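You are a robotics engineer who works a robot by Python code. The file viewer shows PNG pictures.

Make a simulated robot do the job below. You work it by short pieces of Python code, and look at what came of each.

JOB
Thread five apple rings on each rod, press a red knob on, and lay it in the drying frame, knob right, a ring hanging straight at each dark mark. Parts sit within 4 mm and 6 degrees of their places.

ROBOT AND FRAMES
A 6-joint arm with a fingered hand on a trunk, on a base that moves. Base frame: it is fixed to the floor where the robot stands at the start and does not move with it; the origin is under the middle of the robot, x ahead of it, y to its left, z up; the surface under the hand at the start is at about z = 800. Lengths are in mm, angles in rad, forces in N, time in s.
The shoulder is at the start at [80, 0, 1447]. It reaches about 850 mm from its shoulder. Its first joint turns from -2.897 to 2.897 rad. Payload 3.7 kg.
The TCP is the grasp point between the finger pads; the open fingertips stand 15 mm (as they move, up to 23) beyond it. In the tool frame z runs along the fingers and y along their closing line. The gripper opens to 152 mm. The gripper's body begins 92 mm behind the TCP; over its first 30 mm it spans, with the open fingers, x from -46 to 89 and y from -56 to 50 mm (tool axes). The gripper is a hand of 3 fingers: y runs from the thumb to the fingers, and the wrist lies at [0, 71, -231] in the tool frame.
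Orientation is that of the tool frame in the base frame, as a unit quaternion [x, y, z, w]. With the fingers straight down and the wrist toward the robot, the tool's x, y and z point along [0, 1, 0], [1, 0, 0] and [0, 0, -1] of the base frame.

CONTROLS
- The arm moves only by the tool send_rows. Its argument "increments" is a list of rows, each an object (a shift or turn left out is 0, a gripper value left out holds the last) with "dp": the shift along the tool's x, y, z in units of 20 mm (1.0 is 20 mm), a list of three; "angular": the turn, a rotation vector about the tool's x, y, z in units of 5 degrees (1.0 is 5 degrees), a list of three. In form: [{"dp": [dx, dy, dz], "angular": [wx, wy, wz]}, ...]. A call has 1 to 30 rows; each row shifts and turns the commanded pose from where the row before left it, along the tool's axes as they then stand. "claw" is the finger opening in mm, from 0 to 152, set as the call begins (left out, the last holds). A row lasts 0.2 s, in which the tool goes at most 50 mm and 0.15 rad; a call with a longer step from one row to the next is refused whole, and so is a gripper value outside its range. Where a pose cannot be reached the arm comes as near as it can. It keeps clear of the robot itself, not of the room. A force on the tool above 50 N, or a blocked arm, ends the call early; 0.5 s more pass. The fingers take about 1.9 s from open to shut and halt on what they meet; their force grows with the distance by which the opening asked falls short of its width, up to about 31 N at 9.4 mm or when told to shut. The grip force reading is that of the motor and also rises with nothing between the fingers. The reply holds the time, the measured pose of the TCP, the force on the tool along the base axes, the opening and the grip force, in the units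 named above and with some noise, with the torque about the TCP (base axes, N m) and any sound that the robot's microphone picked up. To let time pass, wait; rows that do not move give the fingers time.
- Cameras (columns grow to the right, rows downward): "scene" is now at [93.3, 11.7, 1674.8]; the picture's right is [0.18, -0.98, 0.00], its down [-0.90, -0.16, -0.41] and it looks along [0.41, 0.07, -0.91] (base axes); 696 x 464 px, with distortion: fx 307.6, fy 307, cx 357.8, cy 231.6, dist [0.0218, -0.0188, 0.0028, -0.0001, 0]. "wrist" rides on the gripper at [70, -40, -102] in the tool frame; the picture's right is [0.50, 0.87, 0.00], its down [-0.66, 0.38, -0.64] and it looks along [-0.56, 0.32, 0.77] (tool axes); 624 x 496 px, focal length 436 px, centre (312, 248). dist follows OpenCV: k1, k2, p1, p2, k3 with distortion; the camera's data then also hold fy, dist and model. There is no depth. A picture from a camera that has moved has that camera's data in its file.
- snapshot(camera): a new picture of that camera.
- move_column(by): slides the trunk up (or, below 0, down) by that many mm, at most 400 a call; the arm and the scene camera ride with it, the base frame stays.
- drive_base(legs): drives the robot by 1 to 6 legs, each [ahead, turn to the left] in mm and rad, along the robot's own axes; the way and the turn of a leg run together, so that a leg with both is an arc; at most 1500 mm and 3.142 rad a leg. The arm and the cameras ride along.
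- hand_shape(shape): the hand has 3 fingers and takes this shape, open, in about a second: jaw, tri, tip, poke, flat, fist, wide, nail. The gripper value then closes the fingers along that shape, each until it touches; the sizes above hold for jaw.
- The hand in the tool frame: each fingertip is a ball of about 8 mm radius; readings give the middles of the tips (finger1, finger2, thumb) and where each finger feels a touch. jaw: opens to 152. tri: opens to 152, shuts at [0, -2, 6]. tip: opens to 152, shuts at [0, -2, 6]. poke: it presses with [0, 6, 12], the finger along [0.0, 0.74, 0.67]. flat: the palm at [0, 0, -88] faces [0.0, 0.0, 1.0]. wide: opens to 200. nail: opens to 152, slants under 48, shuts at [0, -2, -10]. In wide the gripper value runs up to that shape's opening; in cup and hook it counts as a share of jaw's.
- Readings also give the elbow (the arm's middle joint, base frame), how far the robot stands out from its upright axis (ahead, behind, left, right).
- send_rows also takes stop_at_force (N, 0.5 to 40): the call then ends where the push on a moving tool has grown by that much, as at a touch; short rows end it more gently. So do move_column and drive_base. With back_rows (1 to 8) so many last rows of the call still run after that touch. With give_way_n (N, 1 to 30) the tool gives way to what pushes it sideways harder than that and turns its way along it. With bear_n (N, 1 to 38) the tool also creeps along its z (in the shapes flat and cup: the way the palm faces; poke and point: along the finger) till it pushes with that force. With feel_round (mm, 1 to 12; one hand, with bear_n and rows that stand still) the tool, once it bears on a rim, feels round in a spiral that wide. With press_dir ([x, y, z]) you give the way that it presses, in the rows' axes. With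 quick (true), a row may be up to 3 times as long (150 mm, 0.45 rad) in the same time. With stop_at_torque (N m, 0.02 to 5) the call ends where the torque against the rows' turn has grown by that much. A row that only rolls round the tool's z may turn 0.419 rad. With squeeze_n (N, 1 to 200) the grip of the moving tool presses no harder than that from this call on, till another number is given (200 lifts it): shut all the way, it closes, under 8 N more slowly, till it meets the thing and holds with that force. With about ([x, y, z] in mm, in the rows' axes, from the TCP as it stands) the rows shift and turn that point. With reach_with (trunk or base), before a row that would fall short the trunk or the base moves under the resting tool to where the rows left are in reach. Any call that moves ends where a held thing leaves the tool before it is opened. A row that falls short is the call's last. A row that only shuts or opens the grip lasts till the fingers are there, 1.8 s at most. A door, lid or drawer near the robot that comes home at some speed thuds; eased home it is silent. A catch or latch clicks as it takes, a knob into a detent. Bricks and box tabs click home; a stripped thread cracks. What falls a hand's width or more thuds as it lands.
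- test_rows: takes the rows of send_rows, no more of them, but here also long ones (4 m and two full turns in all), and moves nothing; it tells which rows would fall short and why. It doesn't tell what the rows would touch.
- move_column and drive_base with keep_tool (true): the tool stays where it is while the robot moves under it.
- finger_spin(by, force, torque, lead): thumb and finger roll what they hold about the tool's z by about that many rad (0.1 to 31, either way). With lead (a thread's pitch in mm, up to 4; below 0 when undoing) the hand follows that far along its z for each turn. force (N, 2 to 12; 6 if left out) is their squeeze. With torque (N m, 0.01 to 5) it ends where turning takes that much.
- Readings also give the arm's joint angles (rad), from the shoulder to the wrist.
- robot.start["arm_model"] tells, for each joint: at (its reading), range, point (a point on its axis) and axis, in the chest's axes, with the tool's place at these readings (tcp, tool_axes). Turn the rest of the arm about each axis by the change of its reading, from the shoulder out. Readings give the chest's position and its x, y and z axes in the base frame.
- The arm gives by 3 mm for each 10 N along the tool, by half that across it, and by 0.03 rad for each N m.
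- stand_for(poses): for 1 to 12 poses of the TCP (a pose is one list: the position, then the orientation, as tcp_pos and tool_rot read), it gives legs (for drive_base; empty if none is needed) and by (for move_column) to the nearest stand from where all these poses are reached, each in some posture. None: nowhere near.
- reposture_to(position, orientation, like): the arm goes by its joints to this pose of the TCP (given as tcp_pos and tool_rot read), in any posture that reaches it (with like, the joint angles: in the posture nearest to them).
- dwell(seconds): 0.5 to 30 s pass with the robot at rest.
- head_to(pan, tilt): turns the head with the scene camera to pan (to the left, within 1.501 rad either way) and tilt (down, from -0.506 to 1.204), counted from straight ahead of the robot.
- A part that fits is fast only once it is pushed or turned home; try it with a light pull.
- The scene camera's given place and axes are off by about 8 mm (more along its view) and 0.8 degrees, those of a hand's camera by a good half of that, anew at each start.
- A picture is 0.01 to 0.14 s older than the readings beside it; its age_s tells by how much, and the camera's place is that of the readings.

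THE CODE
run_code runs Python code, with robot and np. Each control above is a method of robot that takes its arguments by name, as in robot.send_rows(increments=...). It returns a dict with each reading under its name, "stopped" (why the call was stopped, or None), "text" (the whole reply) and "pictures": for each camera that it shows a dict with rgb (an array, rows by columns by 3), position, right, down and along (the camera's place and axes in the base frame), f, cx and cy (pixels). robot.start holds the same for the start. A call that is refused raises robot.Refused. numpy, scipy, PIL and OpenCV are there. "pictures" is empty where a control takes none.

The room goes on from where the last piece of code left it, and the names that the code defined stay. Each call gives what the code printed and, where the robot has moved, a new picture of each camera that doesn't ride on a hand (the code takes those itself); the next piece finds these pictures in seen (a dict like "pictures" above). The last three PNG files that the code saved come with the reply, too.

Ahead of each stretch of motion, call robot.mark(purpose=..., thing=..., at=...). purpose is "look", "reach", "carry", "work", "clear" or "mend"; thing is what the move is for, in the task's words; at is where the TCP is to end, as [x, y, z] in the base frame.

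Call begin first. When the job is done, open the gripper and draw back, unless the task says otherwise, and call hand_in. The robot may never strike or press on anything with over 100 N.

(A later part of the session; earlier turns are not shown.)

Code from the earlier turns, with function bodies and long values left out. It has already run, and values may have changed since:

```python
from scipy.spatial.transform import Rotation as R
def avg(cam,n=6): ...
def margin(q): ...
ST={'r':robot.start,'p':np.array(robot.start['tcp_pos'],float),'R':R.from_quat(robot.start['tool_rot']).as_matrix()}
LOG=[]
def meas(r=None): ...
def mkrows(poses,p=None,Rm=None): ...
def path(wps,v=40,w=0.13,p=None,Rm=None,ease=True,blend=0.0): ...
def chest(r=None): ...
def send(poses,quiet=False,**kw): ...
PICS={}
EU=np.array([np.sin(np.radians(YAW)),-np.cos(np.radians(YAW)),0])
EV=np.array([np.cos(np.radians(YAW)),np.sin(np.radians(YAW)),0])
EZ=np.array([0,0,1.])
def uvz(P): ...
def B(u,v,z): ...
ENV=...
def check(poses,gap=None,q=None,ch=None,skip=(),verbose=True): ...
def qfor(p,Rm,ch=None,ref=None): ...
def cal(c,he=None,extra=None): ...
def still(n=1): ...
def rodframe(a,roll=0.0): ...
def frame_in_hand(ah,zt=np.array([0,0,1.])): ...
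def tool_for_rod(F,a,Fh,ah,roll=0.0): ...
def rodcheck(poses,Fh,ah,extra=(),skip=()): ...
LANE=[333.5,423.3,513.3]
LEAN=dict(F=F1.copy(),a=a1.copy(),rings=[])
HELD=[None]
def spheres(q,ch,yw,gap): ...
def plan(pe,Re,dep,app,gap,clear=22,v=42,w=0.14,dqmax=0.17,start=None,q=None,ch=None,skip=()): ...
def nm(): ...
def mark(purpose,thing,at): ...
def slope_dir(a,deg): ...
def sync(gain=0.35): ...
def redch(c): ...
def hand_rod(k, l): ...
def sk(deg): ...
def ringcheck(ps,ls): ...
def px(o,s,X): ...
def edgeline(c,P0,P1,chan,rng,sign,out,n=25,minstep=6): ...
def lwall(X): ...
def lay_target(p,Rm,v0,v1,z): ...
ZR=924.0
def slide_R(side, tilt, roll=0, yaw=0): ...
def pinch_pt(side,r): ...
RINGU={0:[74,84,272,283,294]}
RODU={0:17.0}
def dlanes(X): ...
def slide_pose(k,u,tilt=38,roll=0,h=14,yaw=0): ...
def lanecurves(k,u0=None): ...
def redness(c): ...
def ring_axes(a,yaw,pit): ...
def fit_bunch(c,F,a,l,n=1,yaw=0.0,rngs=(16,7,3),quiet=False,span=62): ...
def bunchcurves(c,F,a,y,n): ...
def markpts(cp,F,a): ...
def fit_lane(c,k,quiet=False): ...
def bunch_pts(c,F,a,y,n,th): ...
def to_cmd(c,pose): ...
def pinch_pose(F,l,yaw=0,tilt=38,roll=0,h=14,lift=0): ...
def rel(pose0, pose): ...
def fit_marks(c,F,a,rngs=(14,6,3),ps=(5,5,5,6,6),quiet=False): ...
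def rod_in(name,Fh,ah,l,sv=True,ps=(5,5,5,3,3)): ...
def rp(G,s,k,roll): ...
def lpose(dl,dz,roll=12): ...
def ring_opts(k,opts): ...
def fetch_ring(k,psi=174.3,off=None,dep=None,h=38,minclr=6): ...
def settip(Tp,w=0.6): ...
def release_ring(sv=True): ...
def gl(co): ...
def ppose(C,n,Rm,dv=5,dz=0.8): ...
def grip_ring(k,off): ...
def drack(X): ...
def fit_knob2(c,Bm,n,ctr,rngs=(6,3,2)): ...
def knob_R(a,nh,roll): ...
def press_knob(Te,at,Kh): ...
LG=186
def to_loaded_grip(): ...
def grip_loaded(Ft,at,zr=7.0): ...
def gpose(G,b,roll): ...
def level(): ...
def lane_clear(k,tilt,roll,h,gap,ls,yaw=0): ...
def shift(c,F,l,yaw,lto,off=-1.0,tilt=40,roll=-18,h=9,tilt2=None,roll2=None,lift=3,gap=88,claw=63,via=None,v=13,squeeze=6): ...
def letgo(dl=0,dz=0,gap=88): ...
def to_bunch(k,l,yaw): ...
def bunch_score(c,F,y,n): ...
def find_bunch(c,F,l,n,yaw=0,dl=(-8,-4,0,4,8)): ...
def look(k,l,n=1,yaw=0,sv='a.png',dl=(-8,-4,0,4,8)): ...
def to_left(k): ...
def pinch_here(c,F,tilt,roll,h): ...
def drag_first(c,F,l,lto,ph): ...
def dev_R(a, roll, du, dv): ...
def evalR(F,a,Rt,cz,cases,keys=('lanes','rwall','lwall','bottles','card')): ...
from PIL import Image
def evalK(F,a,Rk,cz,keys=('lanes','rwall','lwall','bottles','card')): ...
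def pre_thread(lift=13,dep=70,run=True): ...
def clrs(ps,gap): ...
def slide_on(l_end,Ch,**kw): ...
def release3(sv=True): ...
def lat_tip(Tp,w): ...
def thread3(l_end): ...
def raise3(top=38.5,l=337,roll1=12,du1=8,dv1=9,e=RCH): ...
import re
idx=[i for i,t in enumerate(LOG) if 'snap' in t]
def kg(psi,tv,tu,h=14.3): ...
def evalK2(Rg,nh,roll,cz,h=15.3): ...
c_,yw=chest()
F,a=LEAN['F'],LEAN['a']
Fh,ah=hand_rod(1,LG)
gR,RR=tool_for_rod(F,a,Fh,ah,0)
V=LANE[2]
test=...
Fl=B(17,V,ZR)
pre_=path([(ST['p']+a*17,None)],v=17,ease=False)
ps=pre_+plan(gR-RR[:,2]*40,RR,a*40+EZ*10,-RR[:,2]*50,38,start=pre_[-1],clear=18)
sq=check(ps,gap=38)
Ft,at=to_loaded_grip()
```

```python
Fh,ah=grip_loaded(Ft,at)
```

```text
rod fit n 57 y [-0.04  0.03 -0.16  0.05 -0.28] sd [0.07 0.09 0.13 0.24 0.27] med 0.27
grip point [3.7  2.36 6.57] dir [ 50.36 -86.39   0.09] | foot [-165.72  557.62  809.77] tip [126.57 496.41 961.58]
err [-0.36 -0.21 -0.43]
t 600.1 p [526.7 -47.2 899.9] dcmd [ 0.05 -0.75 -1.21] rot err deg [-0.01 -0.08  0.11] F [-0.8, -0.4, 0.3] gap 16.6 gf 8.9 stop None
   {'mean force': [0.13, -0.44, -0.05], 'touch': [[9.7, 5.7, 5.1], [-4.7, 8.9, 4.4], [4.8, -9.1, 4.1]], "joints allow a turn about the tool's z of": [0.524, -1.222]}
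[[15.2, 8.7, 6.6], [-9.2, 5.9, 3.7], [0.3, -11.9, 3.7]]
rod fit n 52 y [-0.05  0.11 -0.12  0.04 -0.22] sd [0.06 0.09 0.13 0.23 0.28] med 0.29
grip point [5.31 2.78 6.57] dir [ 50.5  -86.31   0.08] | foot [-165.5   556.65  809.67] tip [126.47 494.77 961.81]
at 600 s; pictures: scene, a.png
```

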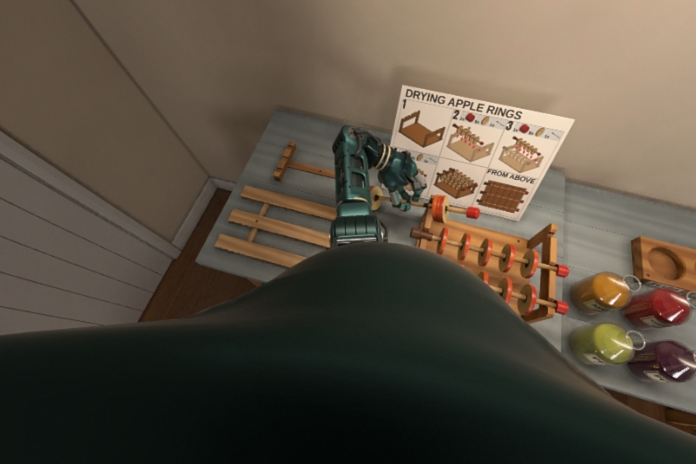

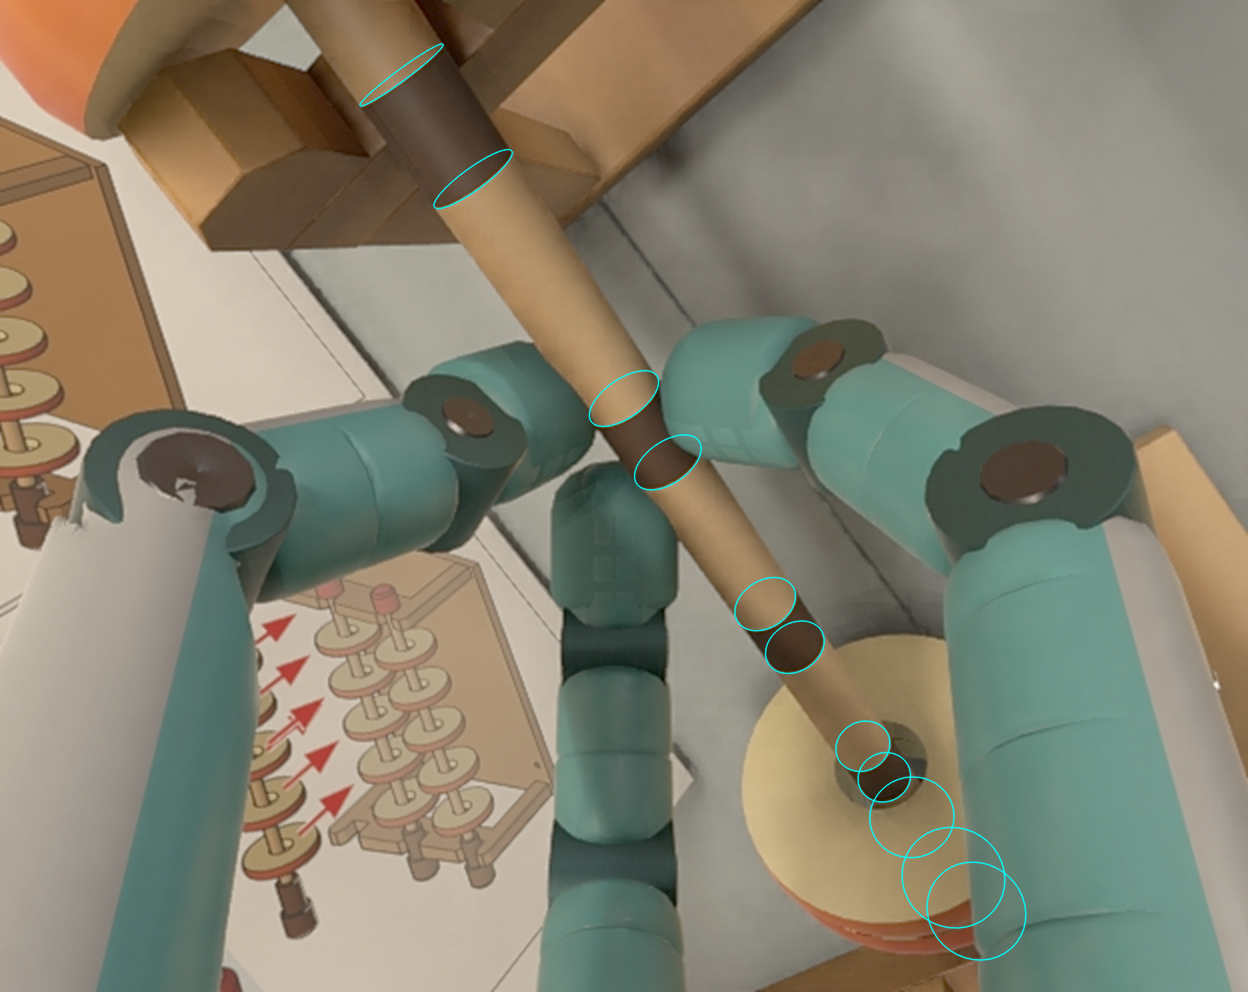

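```python
def pl(ts):
    for t in ts:
        d=dict(re.findall(r'^([^:\n]+): (.*)$',t,flags=re.M)); p=np.array(eval(d['tcp_pos']))
        print(d['clock'],uvz(p).round(1),d['finger_gap'],d['grasp_force'],d['ft_force'],d.get('fingertips'),d.get('touch'))
pl(LOG[idx[0]+2:idx[0]+12]); print(); pl(LOG[idx[1]+2:idx[1]+8]); print(); pl(LOG[-3:]); print(LOG[-1])
```

```text
171.3 [-18.8 533.3 941.3] 38.4 0.1 [-0.3, 0.9, -0.3] [[22.5, 13.5, 5.8], [-24.4, 13.8, 6.5], [0.1, -28.4, 5.9]] None
172.6 [ -2.7 523.7 901.1] 38.4 0.0 [-0.4, 0.1, -0.9] [[22.5, 13.5, 5.8], [-24.4, 13.8, 6.5], [0.1, -28.4, 5.9]] None
174.3 [ -0.8 526.5 902.2] 17.2 6.8 [-0.4, -0.4, 0.7] [[14.9, 8.5, 6.2], [-11.0, 6.1, 4.1], [-0.3, -13.3, 5.0]] [[9.5, 5.3, 6.0], [-6.7, 9.7, 3.6], [5.4, -10.1, 5.5]]
175.6 [ -0.8 526.5 902.2] 16.4 9.3 [-0.1, -0.8, -0.6] [[15.3, 8.5, 5.6], [-11.0, 6.1, 4.1], [-0.3, -13.3, 5.0]] [[10.2, 6.5, 6.1], [-6.2, 11.0, 3.7], [5.0, -10.0, 5.2]]
177.5 [  3.2 525.9 910.6] 16.7 13.0 [-0.2, -0.7, -2.3] [[15.2, 9.5, 5.6], [-6.3, 3.8, 2.1], [0.5, -10.2, 3.1]] [[11.1, 6.1, 6.0], [-2.2, 7.1, 6.1], [5.0, -7.6, 4.0]]
179.4 [  6.9 524.9 913.7] 16.8 12.9 [0.4, 0.4, -1.9] [[15.7, 8.9, 5.8], [-6.3, 3.8, 2.1], [0.5, -10.2, 3.1]] [[11.0, 6.0, 5.7], [-2.0, 5.9, 7.0], [5.0, -5.9, 4.1]]
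182.7 [ 18.1 519.3 954.4] 16.7 13.1 [-0.1, 0.1, -1.2] [[16.4, 8.8, 7.2], [-6.6, 4.0, 1.5], [0.8, -8.9, 3.2]] [[10.9, 5.8, 6.4], [-2.0, 6.3, 8.0], [4.6, -5.4, 4.0]]
187.1 [211.5 340.6 955.1] 16.7 12.8 [0.0, -0.4, -2.0] [[16.4, 8.8, 7.2], [-6.6, 4.0, 1.5], [0.8, -8.9, 3.2]] [[11.2, 6.6, 5.9], [-1.9, 6.7, 6.7], [3.5, -5.7, 3.8]]
189.0 [206.7 341.  936.8] 16.7 12.6 [3.8, -2.1, -1.1] [[16.4, 8.8, 7.2], [-6.6, 4.0, 1.5], [0.8, -8.9, 3.2]] [[10.2, 5.9, 6.1], [-2.0, 5.5, 7.5], [4.7, -5.9, 4.6]]
190.6 [208.5 341.2 931.3] 16.8 12.9 [1.8, 0.0, 2.1] [[16.4, 8.8, 7.2], [-6.6, 4.0, 1.5], [-0.1, -9.0, 2.3]] [[11.2, 6.2, 5.4], [-1.9, 5.6, 7.1], [3.2, -6.6, 3.2]]

384.5 [-24.2 526.5 935.7] 39.6 0.1 [-0.8, -0.7, -0.1] [[24.2, 13.3, 6.6], [-23.0, 13.0, 5.0], [0.4, -27.4, 6.7]] None
385.8 [ -5.3 523.  900. ] 39.6 0.1 [0.0, -0.8, 0.1] [[24.2, 13.3, 6.6], [-23.0, 13.0, 5.0], [0.4, -27.4, 6.7]] None
388.4 [ -5.8 525.2 899.8] 14.9 13.1 [2.5, -1.3, 0.4] [[16.4, 9.3, 7.1], [-6.9, 3.9, 3.2], [-0.2, -9.1, 3.3]] [[10.8, 6.7, 6.1], [-2.0, 5.9, 3.0], [4.2, -6.1, 3.3]]
392.7 [  8.9 521.5 955.2] 14.8 12.5 [0.1, 0.7, -2.4] [[16.4, 9.3, 7.1], [-6.2, 4.3, 2.1], [0.0, -8.3, 2.8]] [[12.4, 7.2, 6.1], [-2.1, 3.7, 3.1], [2.3, -4.7, 3.4]]
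396.4 [202.  430.4 954.8] 14.8 13.1 [-0.4, -0.2, -0.9] [[16.4, 9.3, 7.1], [-6.2, 4.3, 2.1], [0.0, -8.3, 2.8]] [[12.2, 7.0, 6.1], [-2.4, 4.0, 2.9], [3.0, -3.9, 2.7]]
398.6 [201.8 432.8 930.3] 14.8 13.2 [-0.8, 0.5, 0.0] [[16.4, 9.3, 7.1], [-6.2, 4.3, 2.1], [0.0, -8.3, 2.8]] [[11.7, 7.0, 5.5], [-1.8, 3.6, 3.5], [2.8, -4.1, 3.4]]

596.0 [-23.7 532.3 936.9] 39.3 0.2 [0.1, 0.0, -0.4] [[23.0, 13.0, 5.3], [-22.9, 13.2, 5.1], [0.7, -26.8, 7.0]] None
597.2 [ -5.3 528.5 900. ] 39.3 0.1 [0.9, -0.1, 0.7] [[23.0, 13.0, 5.3], [-22.9, 13.2, 5.1], [0.7, -26.8, 7.0]] None
600.1 [ -5.3 528.8 899.9] 16.6 8.9 [-0.8, -0.4, 0.3] [[15.2, 8.7, 6.6], [-9.2, 5.9, 3.7], [0.3, -11.9, 3.7]] [[9.7, 5.7, 5.1], [-4.7, 8.9, 4.4], [4.8, -9.1, 4.1]]
clock: 600.1
tcp_pos: [526.7, -47.2, 899.9]
tool_rot: [-0.108, 0.966, -0.215, -0.092]
ft_force: [-0.8, -0.4, 0.3]
mean force: [0.13, -0.44, -0.05]
wrist_torque: [0.0, -0.03, -0.02]
finger_gap: 16.6
grasp_force: 8.9
shape: jaw
fingertips: [[15.2, 8.7, 6.6], [-9.2, 5.9, 3.7], [0.3, -11.9, 3.7]]
touch: [[9.7, 5.7, 5.1], [-4.7, 8.9, 4.4], [4.8, -9.1, 4.1]]
joint angles: [-0.246, 0.574, 0.0, 0.929, -1.11, -1.703, -1.682]
elbow: [290.5, 49.7, 1131.6]
joints allow a turn about the tool's z of: [0.524, -1.222]
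trunk travel left (down, up): [-759.0, 81.0]
robot x, y, heading: [1.1, -0.0, -0.002]
stands out: [594.0, 268.0, 304.0, 304.0]
chest position: [0.3, -0.0, 1398.0]
chest axes: [[1.0, 0.0, -0.0001], [0.0, 1.0, 0.0001], [0.0001, -0.0001, 1.0]]
head pan, tilt: [0.182, 1.145]
at 600 s; pictures: none, as the robot has not moved
```

```python
r=send(still(4),claw=10,squeeze_n=13); print(r['fingertips'])
Fh,ah=rod_in(nm(),Fh,ah,LG)
```

```text
t 601.4 p [526.7 -47.3 899.8] dcmd [ 0.05 -0.85 -1.31] rot err deg [-0.   -0.05  0.22] F [0.2, -0.7, -0.4] gap 16.5 gf 8.2 stop None
   {'mean force': [-0.08, -0.78, -0.05], 'touch': [[10.2, 6.1, 4.8], [-5.3, 9.6, 4.1], [4.9, -9.3, 4.8]], "joints allow a turn about the tool's z of": [0.524, -1.222]}
[[14.2, 9.0, 5.6], [-11.0, 5.4, 4.1], [-0.1, -11.7, 5.3]]
rod fit n 51 y [ 0.    0.06 -0.02 -0.05  0.03] sd [0.07 0.09 0.14 0.23 0.28] med 0.31
grip point [5.16 2.77 6.32] dir [ 50.48 -86.32   0.08] | foot [-165.62  556.45  809.79] tip [126.52 495.26 961.89]
at 601 s; pictures: scene, a.png
```

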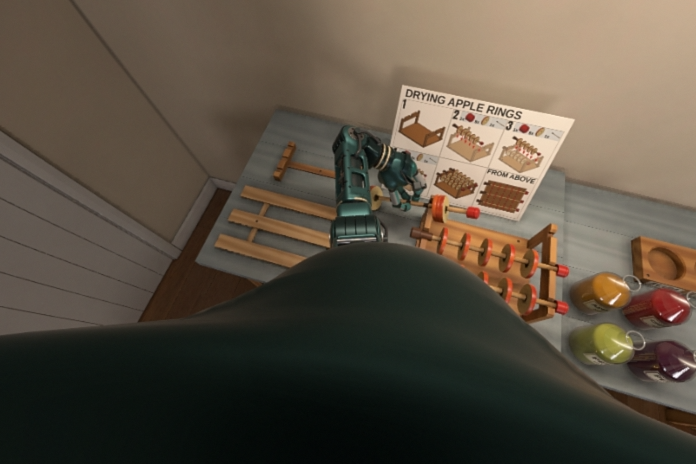

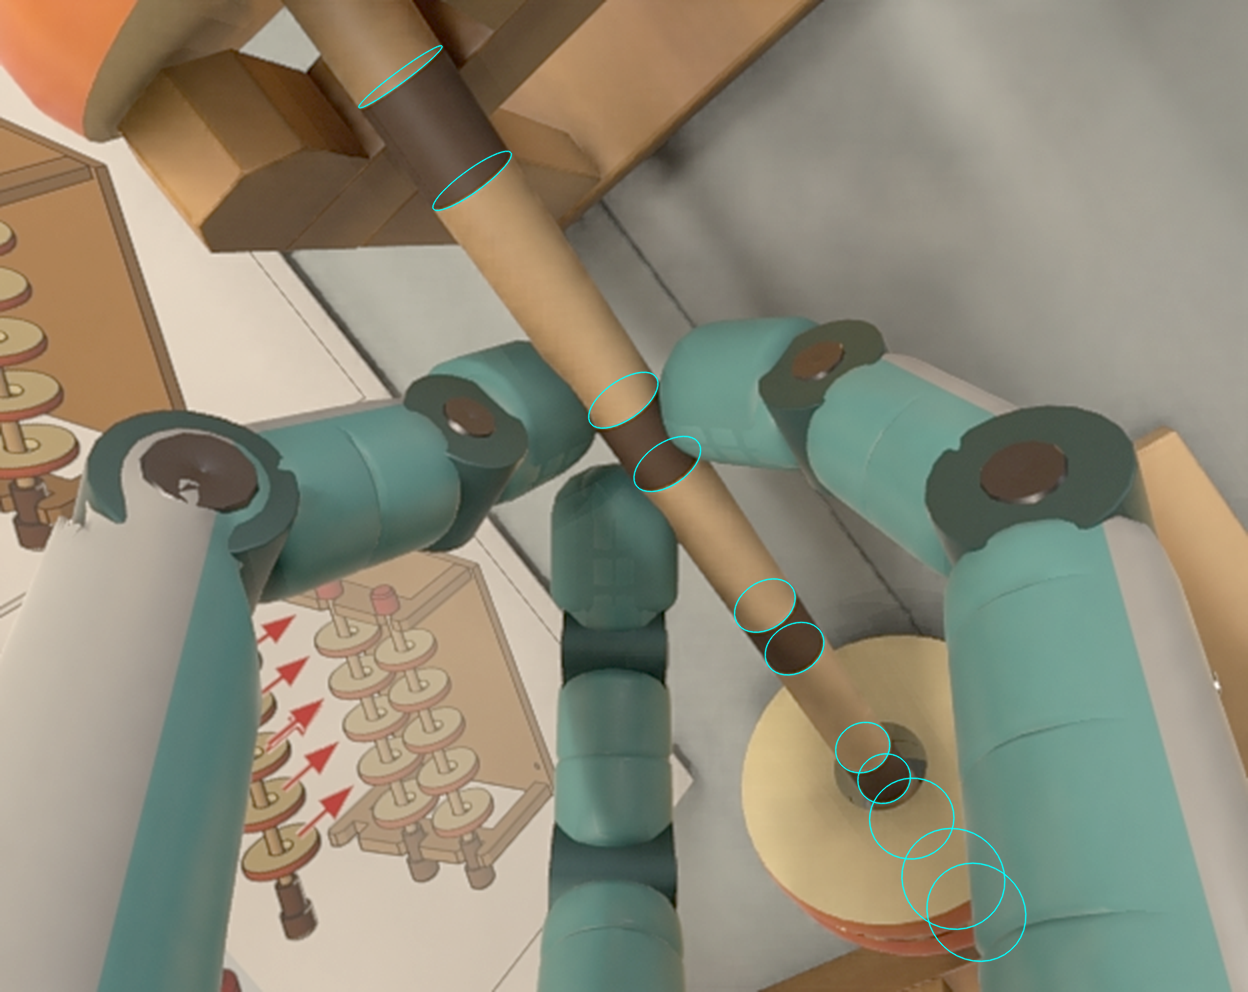

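```python
sync()
G0=ST['p']+ST['R']@(Fh+ah*LG); aw=ST['R']@ah; hz=slope_dir(aw,0); s0=np.degrees(np.arcsin(aw[2]))
M0=rodframe(aw,0).T@ST['R']@frame_in_hand(ah); roll0=np.degrees(np.arctan2(M0[2,1],M0[1,1])); print(uvz(G0),s0,roll0)
LW=[gpose(G0+EZ*dz+hz*dh,slope_dir(aw,s),roll0+ro) for dz,dh,s,ro in ((7,6,s0-3.5,0.5),(17,6,16,2),(29,7,8,5),(50,13,0,8))]
mark('carry','rod with rings',B(203,LANE[2],931))
ps1=path(LW[:1],v=3.5,w=0.02,ease=False); ps2=path(LW[1:],v=8,w=0.035,p=ps1[-1][0],Rm=ps1[-1][1])
check(ps1+ps2,gap=12,skip=('lean',)); rodcheck(ps1+ps2,Fh,ah,skip=('lean',))
sv_=dict(ENV); 
for k_ in ('lean','lwall'): ENV.pop(k_)
ringcheck(ps1+ps2,[59,68,268,277,286]); ENV.clear(); ENV.update(sv_)
r=send(ps1+[ps1[-1]]); print(r['fingertips'])
F_,a_=rod_in(nm(),Fh,ah,LG)
```

```text
[ -3.99 522.38 895.09] 27.013370504118775 0.3223639788729298
n 18 ikerr 0.0 margin 0.3 dq 0.06 qend [-0.05  0.33  0.    1.71 -0.74 -1.7  -1.93] {'lwall': (12, 'f2', 10)}
rod clearance {'table': (4.4, 4, 0), 'stand': (-5.3, 4, 0), 'lwall': (1.6, 238, 0), 'lanes': (27.7, 364, 17)}
ring clearance {'table': (3.8, 0), 'rack': (24.3, 0), 'lanes': (7.5, 13)}
t 602.8 p [524.  -52.8 909. ] dcmd [-0.7  -0.05  1.13] rot err deg [ 0.03  0.02 -0.15] F [0.3, 0.3, -1.9] gap 17.0 gf 13.4 stop None
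   {'touch': [[10.8, 7.1, 5.3], [-1.8, 5.4, 4.6], [2.8, -4.9, 4.1]], "joints allow a turn about the tool's z of": [0.698, -1.047]}
[[16.3, 9.9, 5.6], [-6.7, 4.1, 3.1], [-0.3, -8.9, 1.6]]
rod fit n 46 y [-0.03  0.11 -0.08  0.04 -0.14] sd [0.08 0.1  0.15 0.26 0.32] med 0.23
grip point [6.17 3.39 7.6 ] dir [ 48.93 -87.05  -5.29] | foot [-161.03  551.14  818.8 ] tip [132.99 493.6  968.69]
at 603 s; pictures: scene, a.png
```

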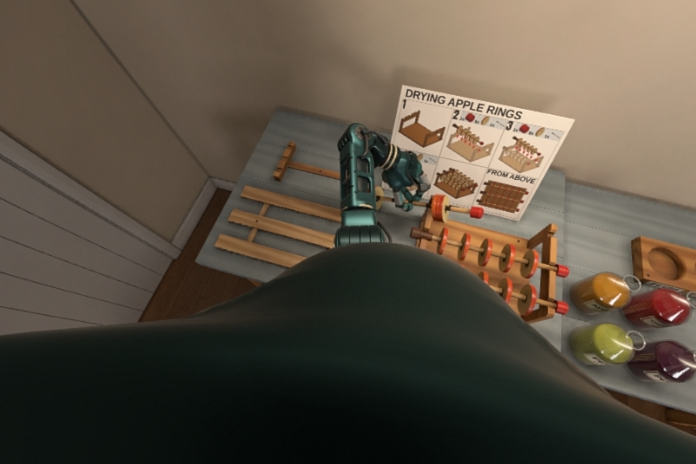

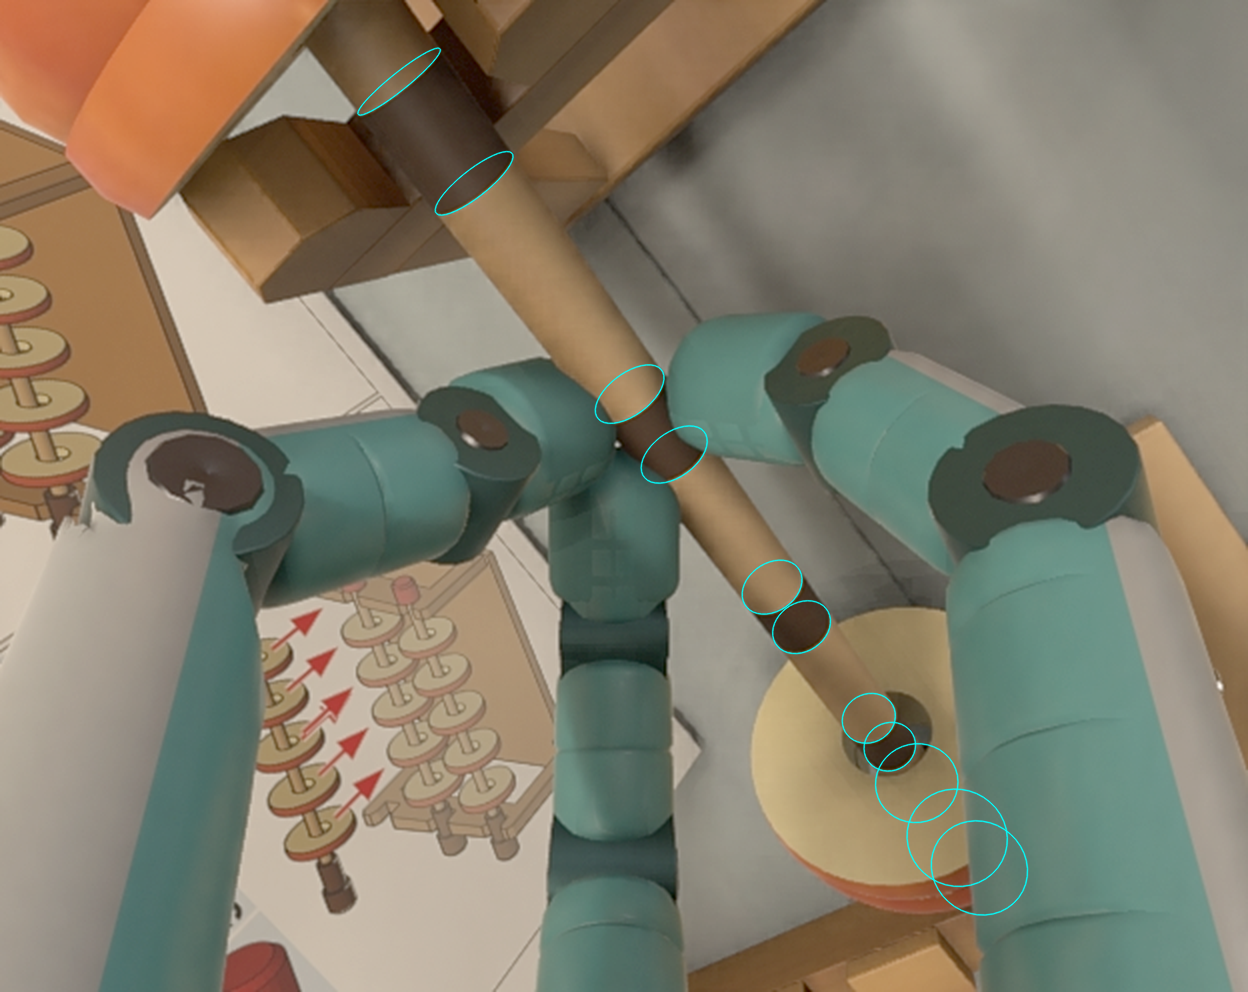

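```python
Fh,ah=F_,a_
aw=ST['R']@ah; k0=np.degrees(np.arctan2(-(aw@EV),aw@EU)); print(k0,uvz(ST['p']+ST['R']@(Fh+ah*LG)),uvz(G0+EZ*7+hz*6))
LW=[gpose(G0+EZ*dz+hz*dh,slope_dir(sk(k0-dk),s),roll0+ro) for dz,dh,s,ro,dk in ((16,6,16.5,2,1.0),(29,7,8,5,2.8),(50,13,0,8,4.5))]
ps2=path(LW,v=8,w=0.035)
check(ps2,gap=12,skip=('lean',)); rodcheck(ps2,Fh,ah,skip=('lean',))
sv_=dict(ENV)
for k_ in ('lean','lwall'): ENV.pop(k_)
ringcheck(ps2,[59,68,259,268,277,286]); ENV.clear(); ENV.update(sv_)
r=send(ps2+[ps2[-1]]); print(r['fingertips'])
LEAN['F']=None
F_,a_=rod_in(nm(),Fh,ah,LG)
s=avg('scene',3); Image.fromarray(s['rgb'][110:320,290:590]).resize((1200,840),Image.LANCZOS).save('s.png')
```

```text
10.93061312193426 [  2.13 519.89 900.89] [  1.88 521.13 902.09]
n 16 ikerr 0.0 margin 0.3 dq 0.06 qend [-0.    0.31  0.    1.76 -0.64 -1.66 -2.01] {'lwall': (11, 'f2', 6)}
rod clearance {'table': (10.7, 4, 0), 'stand': (-4.0, 4, 1), 'lwall': (2.0, 256, 0), 'lanes': (38.6, 346, 8)}
ring clearance {'table': (9.6, 0), 'rack': (22.7, 0), 'lanes': (11.8, 3)}
t 606.4 p [521.5 -62.4 954. ] dcmd [-0.41 -0.54  0.38] rot err deg [ 0.13 -0.19  0.24] F [-1.1, 0.2, -1.9] gap 16.9 gf 13.0 stop None
   {'touch': [[10.8, 7.7, 6.1], [-1.7, 3.4, 4.5], [3.2, -5.5, 4.3]], "joints allow a turn about the tool's z of": [0.524, -0.873]}
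[[16.3, 9.9, 5.6], [-6.7, 4.1, 3.1], [-0.3, -8.9, 1.6]]
rod fit n 47 y [-0.09  0.12 -0.17  0.17 -0.32] sd [0.09 0.1  0.16 0.24 0.32] med 0.3
grip point [6.17 3.42 7.72] dir [ 48.59 -87.29  -4.44] | foot [-175.73  538.42  947.32] tip [157.48 504.07 943.75]
at 606 s; pictures: scene, a.png, s.png
```

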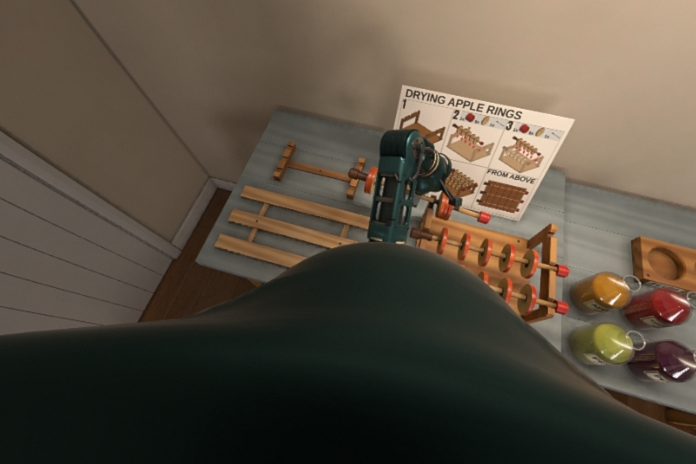

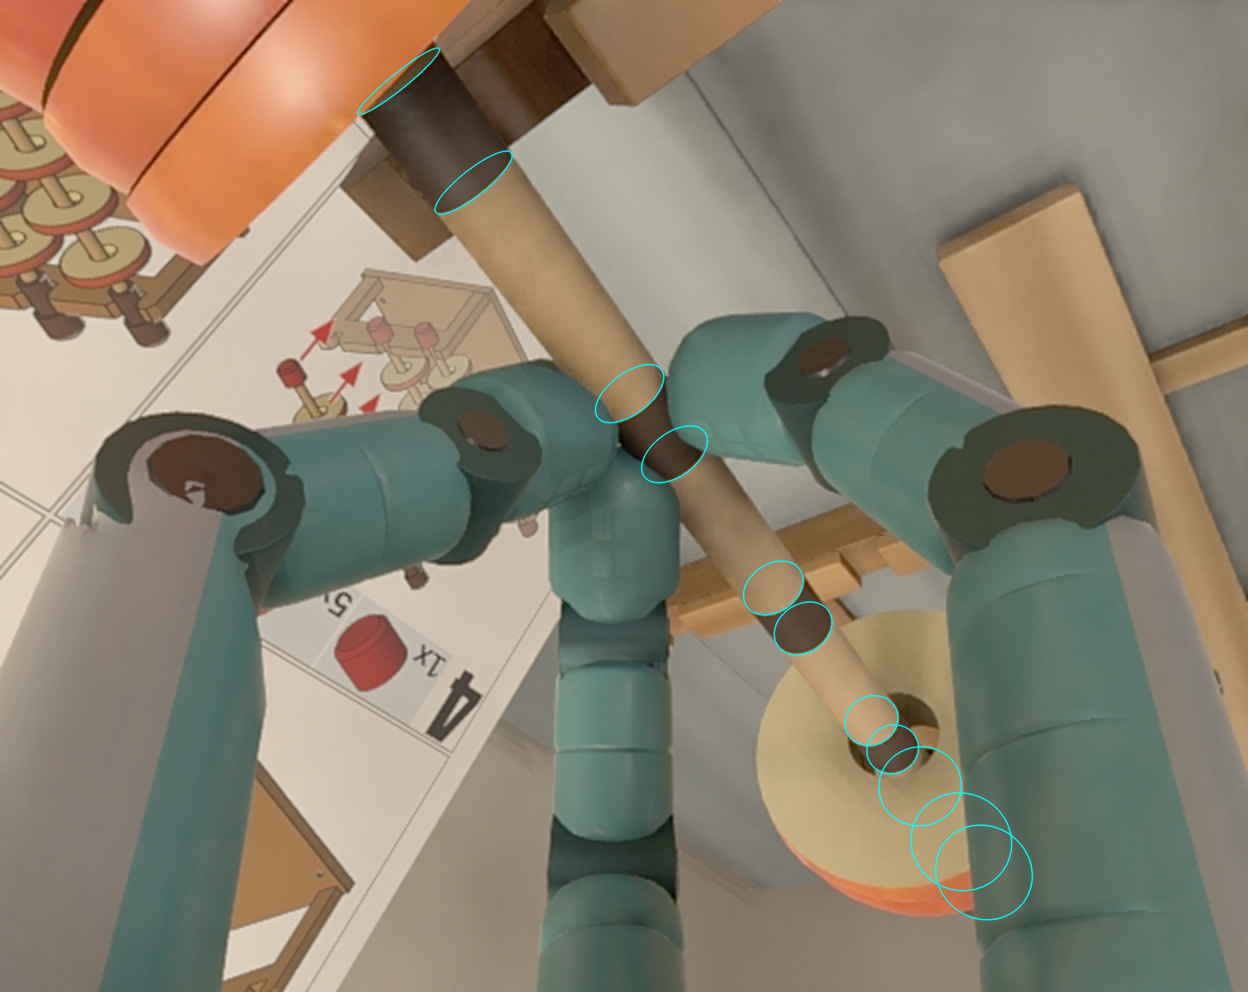

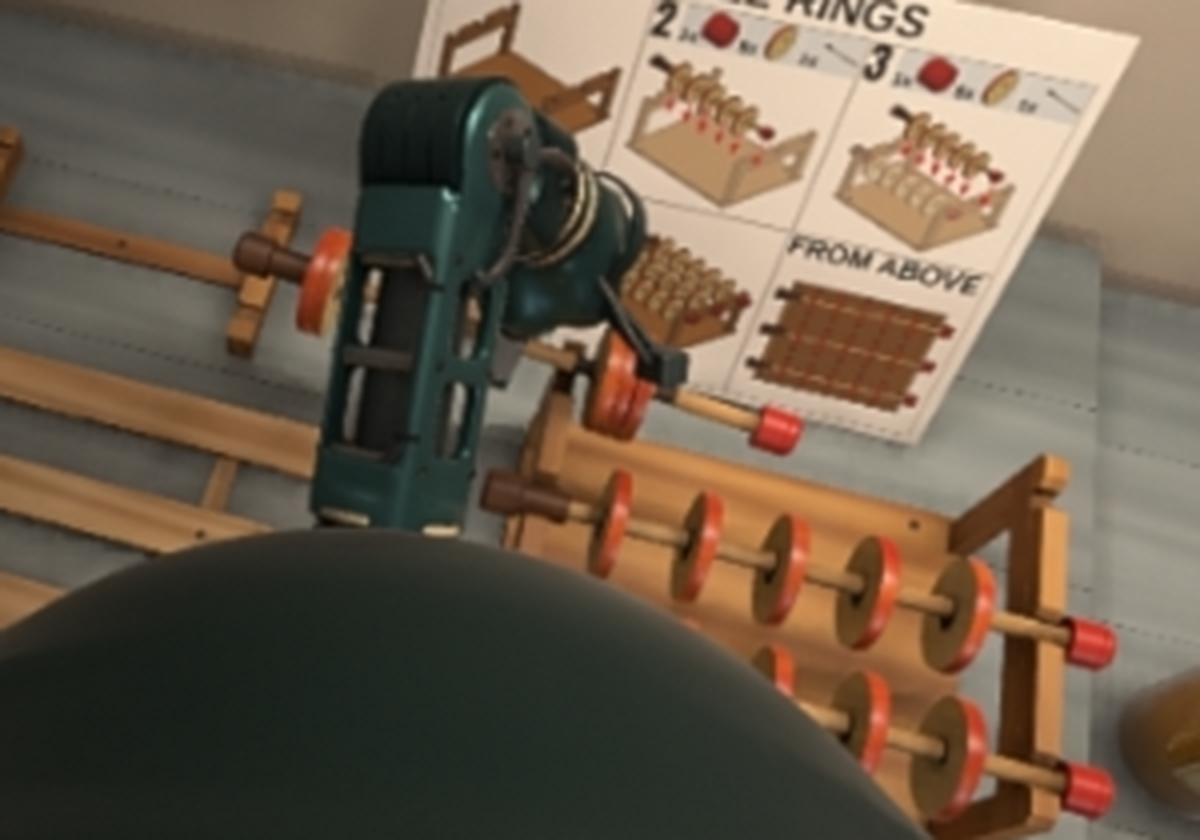

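```python
Fh,ah=F_,a_; sync(); V=LANE[2]
W=[gpose(B(36,518.5,974),sk(4.8),8),gpose(B(118,517,987),sk(2.5),5),gpose(B(201,V+2,986),sk(0.15),0),gpose(B(203,V+0.5,951),sk(0.15),0)]
ps=path(W,v=17,w=0.05,blend=0.7)
check(ps,gap=14); rodcheck(ps,Fh,ah); ringcheck(ps,[59,68,252,261,272])
t=robot.test_rows(increments=mkrows(ps))['text']; assert 'every row' in t,t
r=send(ps+[ps[-1]]); print(r['fingertips'])
F_,a_=rod_in(nm(),Fh,ah,LG)
s=avg('scene',3); Image.fromarray(s['rgb'][110:320,330:630]).resize((1200,840),Image.LANCZOS).save('s.png')
```

```text
n 16 ikerr 0.06 margin 0.31 dq 0.05 qend [ 0.47  0.47  0.    1.56 -0.39 -1.48 -2.52] {'lwall': (18, 'f2', 0), 'lanes': (38, 'f0', 15)}
rod clearance {'lwall': (9.2, 34, 15), 'rwall': (10.0, 328, 15)}
ring clearance {'lwall': (8.3, 13), 'lanes': (20.9, 0)}
t 610.1 p [ 496.9 -253.5  959.8] dcmd [0.11 0.45 1.09] rot err deg [-0.08 -0.28 -0.19] F [0.5, 0.2, -1.7] gap 16.9 gf 12.9 stop None
   {'touch': [[11.0, 7.1, 6.7], [-1.8, 3.9, 4.6], [3.4, -5.6, 4.0]], "joints allow a turn about the tool's z of": [1.222, -0.349]}
[[16.3, 9.9, 5.6], [-6.7, 4.1, 3.1], [-0.3, -8.9, 1.6]]
rod fit n 45 y [-0.09  0.08 -0.18  0.06 -0.3 ] sd [0.12 0.14 0.2  0.28 0.35] med 0.26
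grip point [6.22 3.45 7.72] dir [ 48.74 -87.2   -4.5 ] | foot [ 16.53 513.98 951.78] tip [351.52 511.4  952.26]
at 610 s; pictures: scene, a.png, s.png
```

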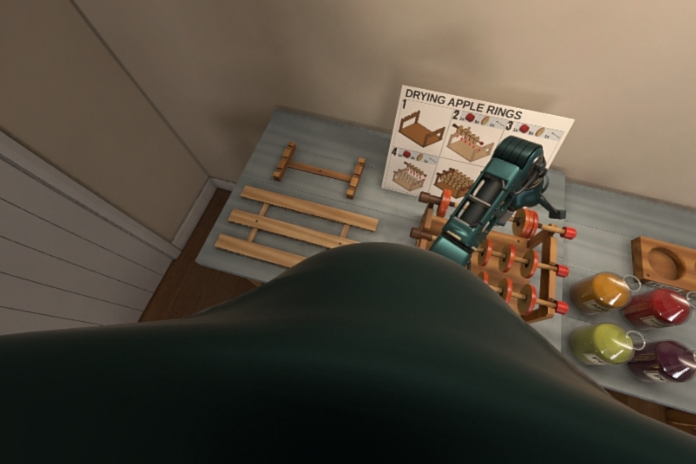

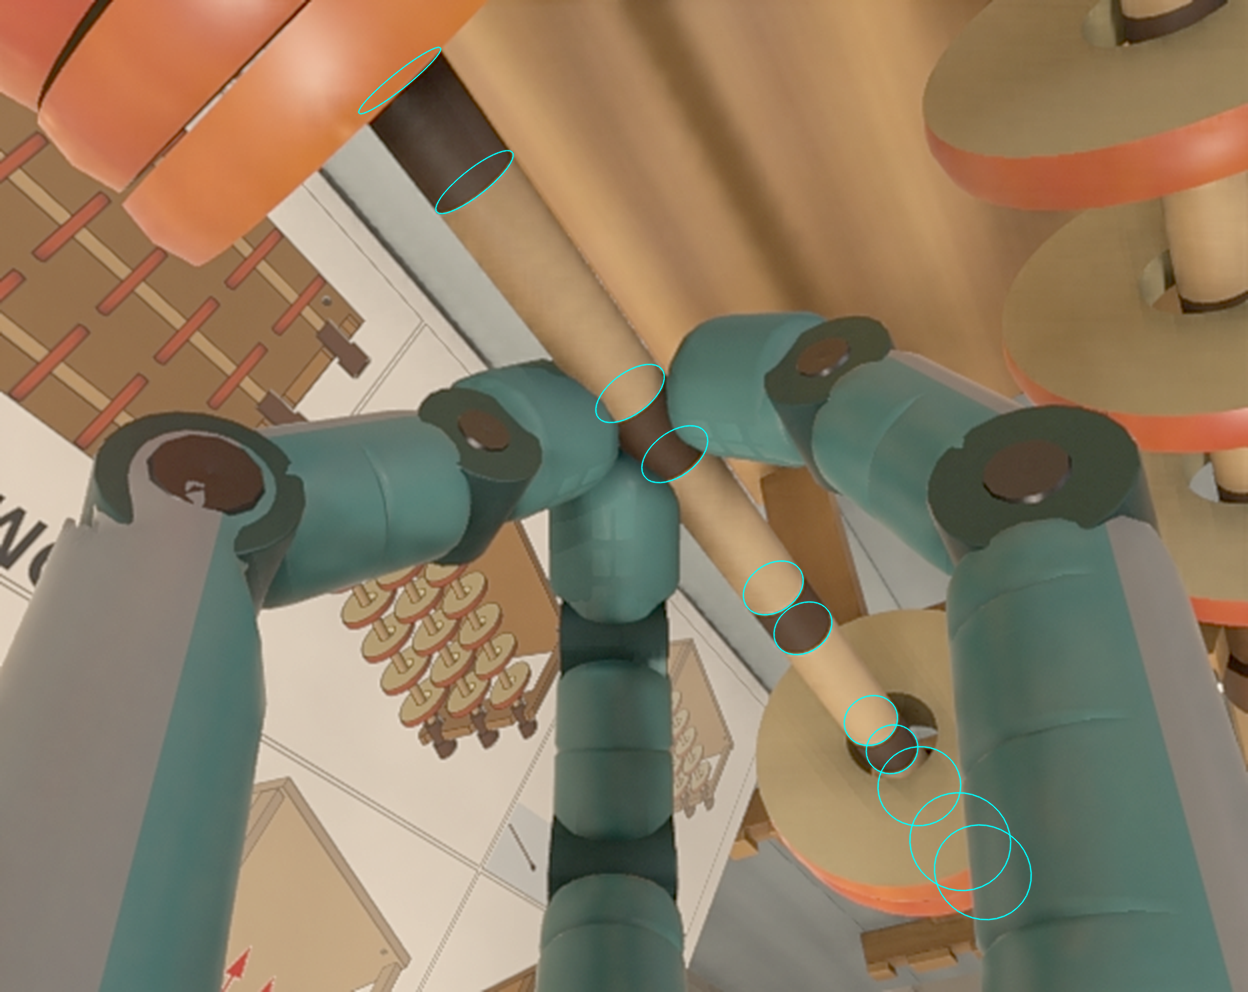

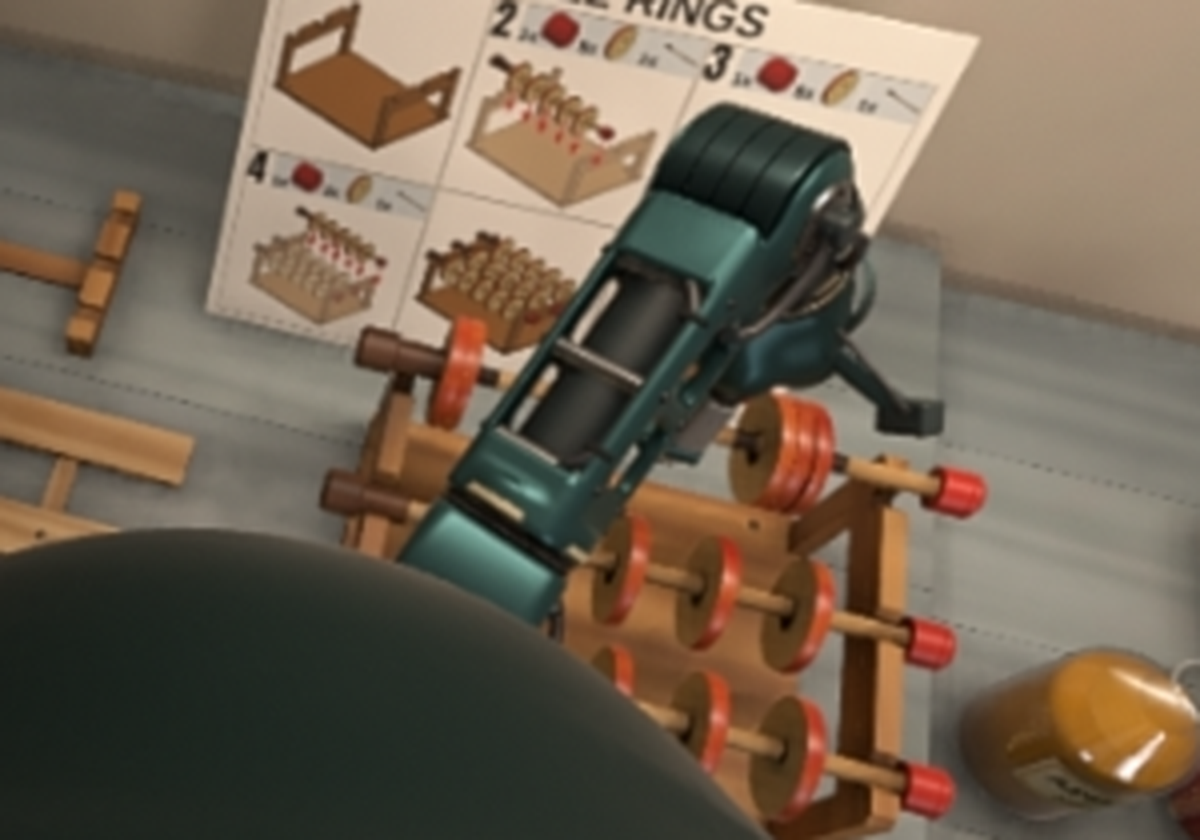

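```python
Fh,ah=F_,a_; p,Rm=meas()
W=[lay_target(p,Rm,512.4,511.4,943),lay_target(p,Rm,512.4,511.4,923.3)]
ps=path(W,v=5,w=0.03); check(ps,gap=14)
r=send(ps+[ps[-1]]*2,stop_at_force=7); print(r.get('mean force'),r['wrist_torque'])
F_,a_=rod_in(nm(),Fh,ah,LG)
s=avg('scene',3); Image.fromarray(s['rgb'][110:320,330:630]).resize((1200,840),Image.LANCZOS).save('s.png')
```

```text
n 7 ikerr 0.04 margin 0.49 dq 0.02 qend [ 0.47  0.44  0.    1.49 -0.39 -1.39 -2.49] {'lanes': (20, 'f0', 6)}
t 612.1 p [ 495.4 -254.   931.8] dcmd [-0.63 -0.08  1.84] rot err deg [ 0.18 -0.22  0.17] F [-0.2, 0.8, 3.2] gap 17.0 gf 13.6 stop None
   {'mean force': [0.1, 0.68, 1.35], 'touch': [[11.2, 6.7, 6.0], [-1.9, 3.3, 4.0], [3.5, -5.0, 3.4]], "joints allow a turn about the tool's z of": [1.396, -0.349]}
[0.1, 0.68, 1.35] [0.01, 0.02, -0.01]
rod fit n 44 y [-0.09  0.04 -0.18  0.16 -0.22] sd [0.14 0.15 0.21 0.3  0.38] med 0.49
grip point [5.88 3.69 7.91] dir [ 48.7  -87.21  -4.75] | foot [ 16.82 510.65 924.23] tip [351.82 511.76 923.62]
at 612 s; pictures: scene, a.png, s.png
```

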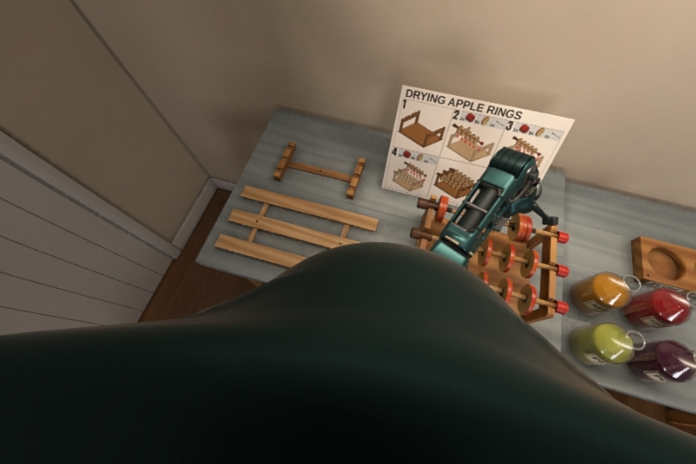

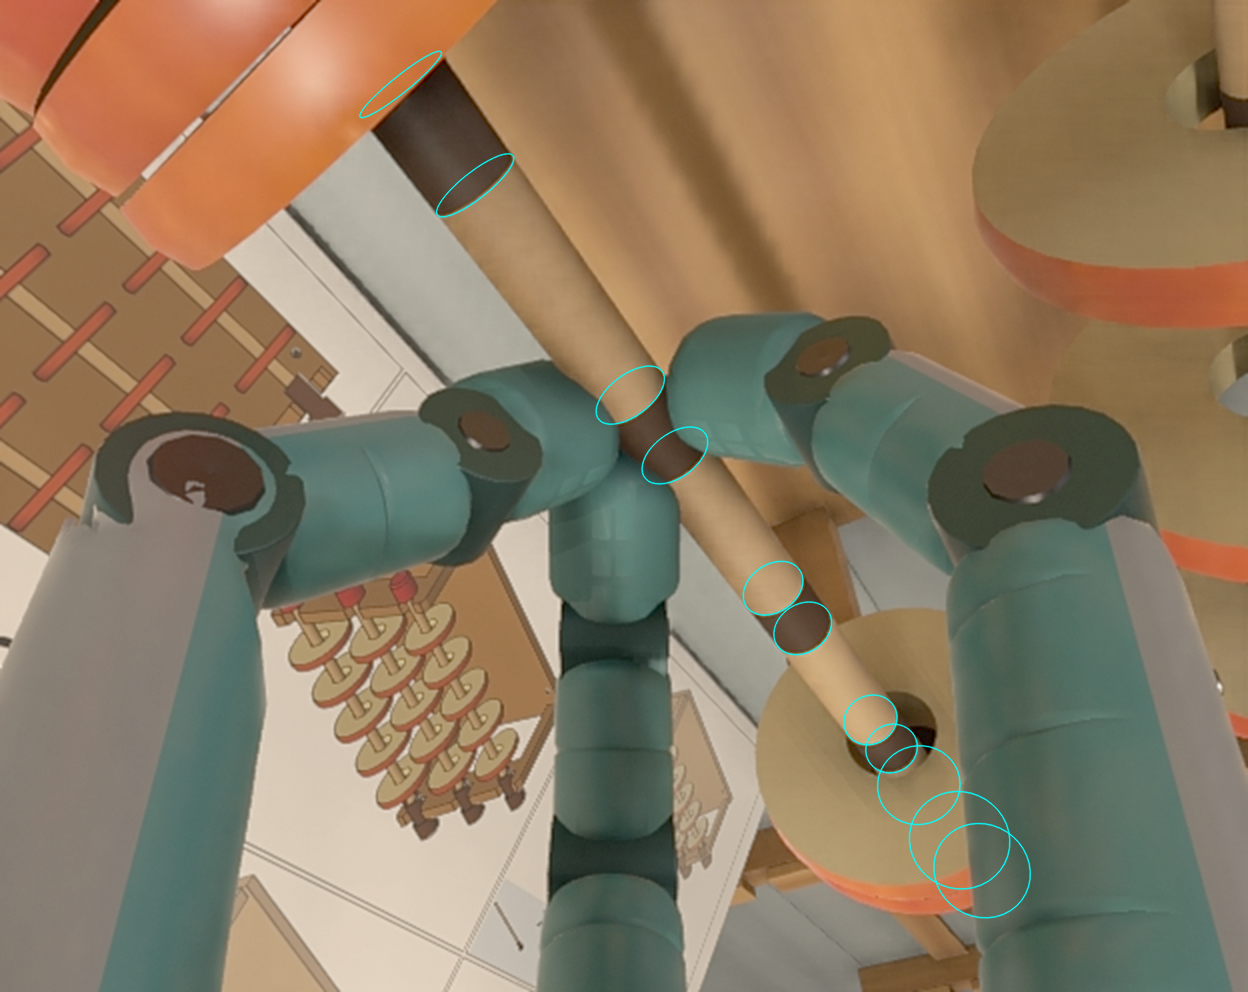

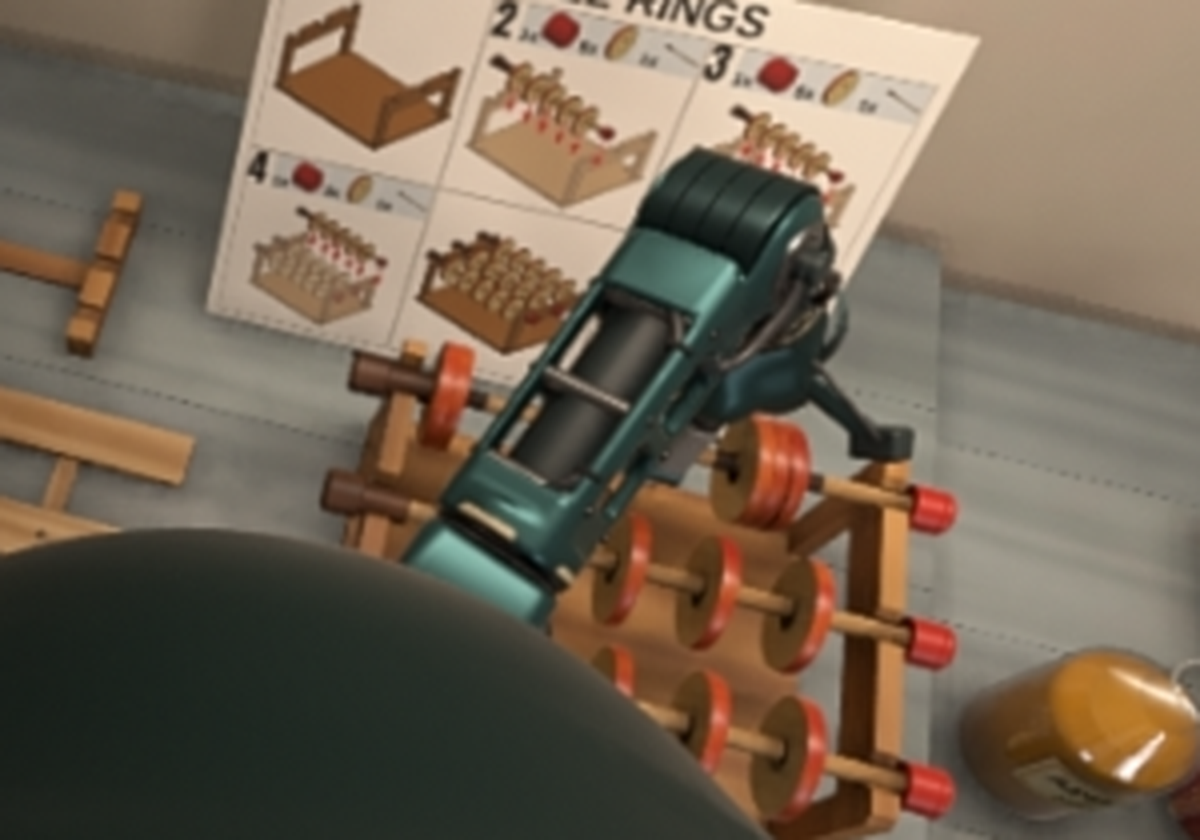

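```python
RODU[2]=17.0; RINGU[2]=[17+x for x in (59,68,251,260.5,270)]
c=cal(PICS[list(PICS)[-1]]); 
to_bunch(2,253,8)
c,Fl,y=look(2,251,3,8); print(uvz(Fl))
```

```text
n 9 ikerr 0.04 margin 0.47 dq 0.16 qend [ 0.28  0.54  0.    0.97 -1.42 -1.3  -1.87] {'rwall': (35, 'f2', 8), 'lanes': (1, 'f1', 8)}
[18, 17, 19, 23, 25, 20, 16, 5, 1]
t 617.1 p [ 491.1 -332.4  947.9] dcmd [-0.95  0.39  1.48] rot err deg [-0.08  0.1  -0.29] F [0.7, 0.0, -0.7] gap 87.3 gf 0.1 stop None
   {"joints allow a turn about the tool's z of": [0.698, -0.698]}
lane fit n [0, 0, 15, 18, 10] y [ 0.32 -0.34  1.59] med 0.34
bunch l 252.0 yaw 5.7 pitch 0.4 [-0.02  4.99 10.59] score [15. 44. 78. 78. 16.]
[ 17.32 511.66 925.59]
at 617 s; pictures: scene, a.png
```

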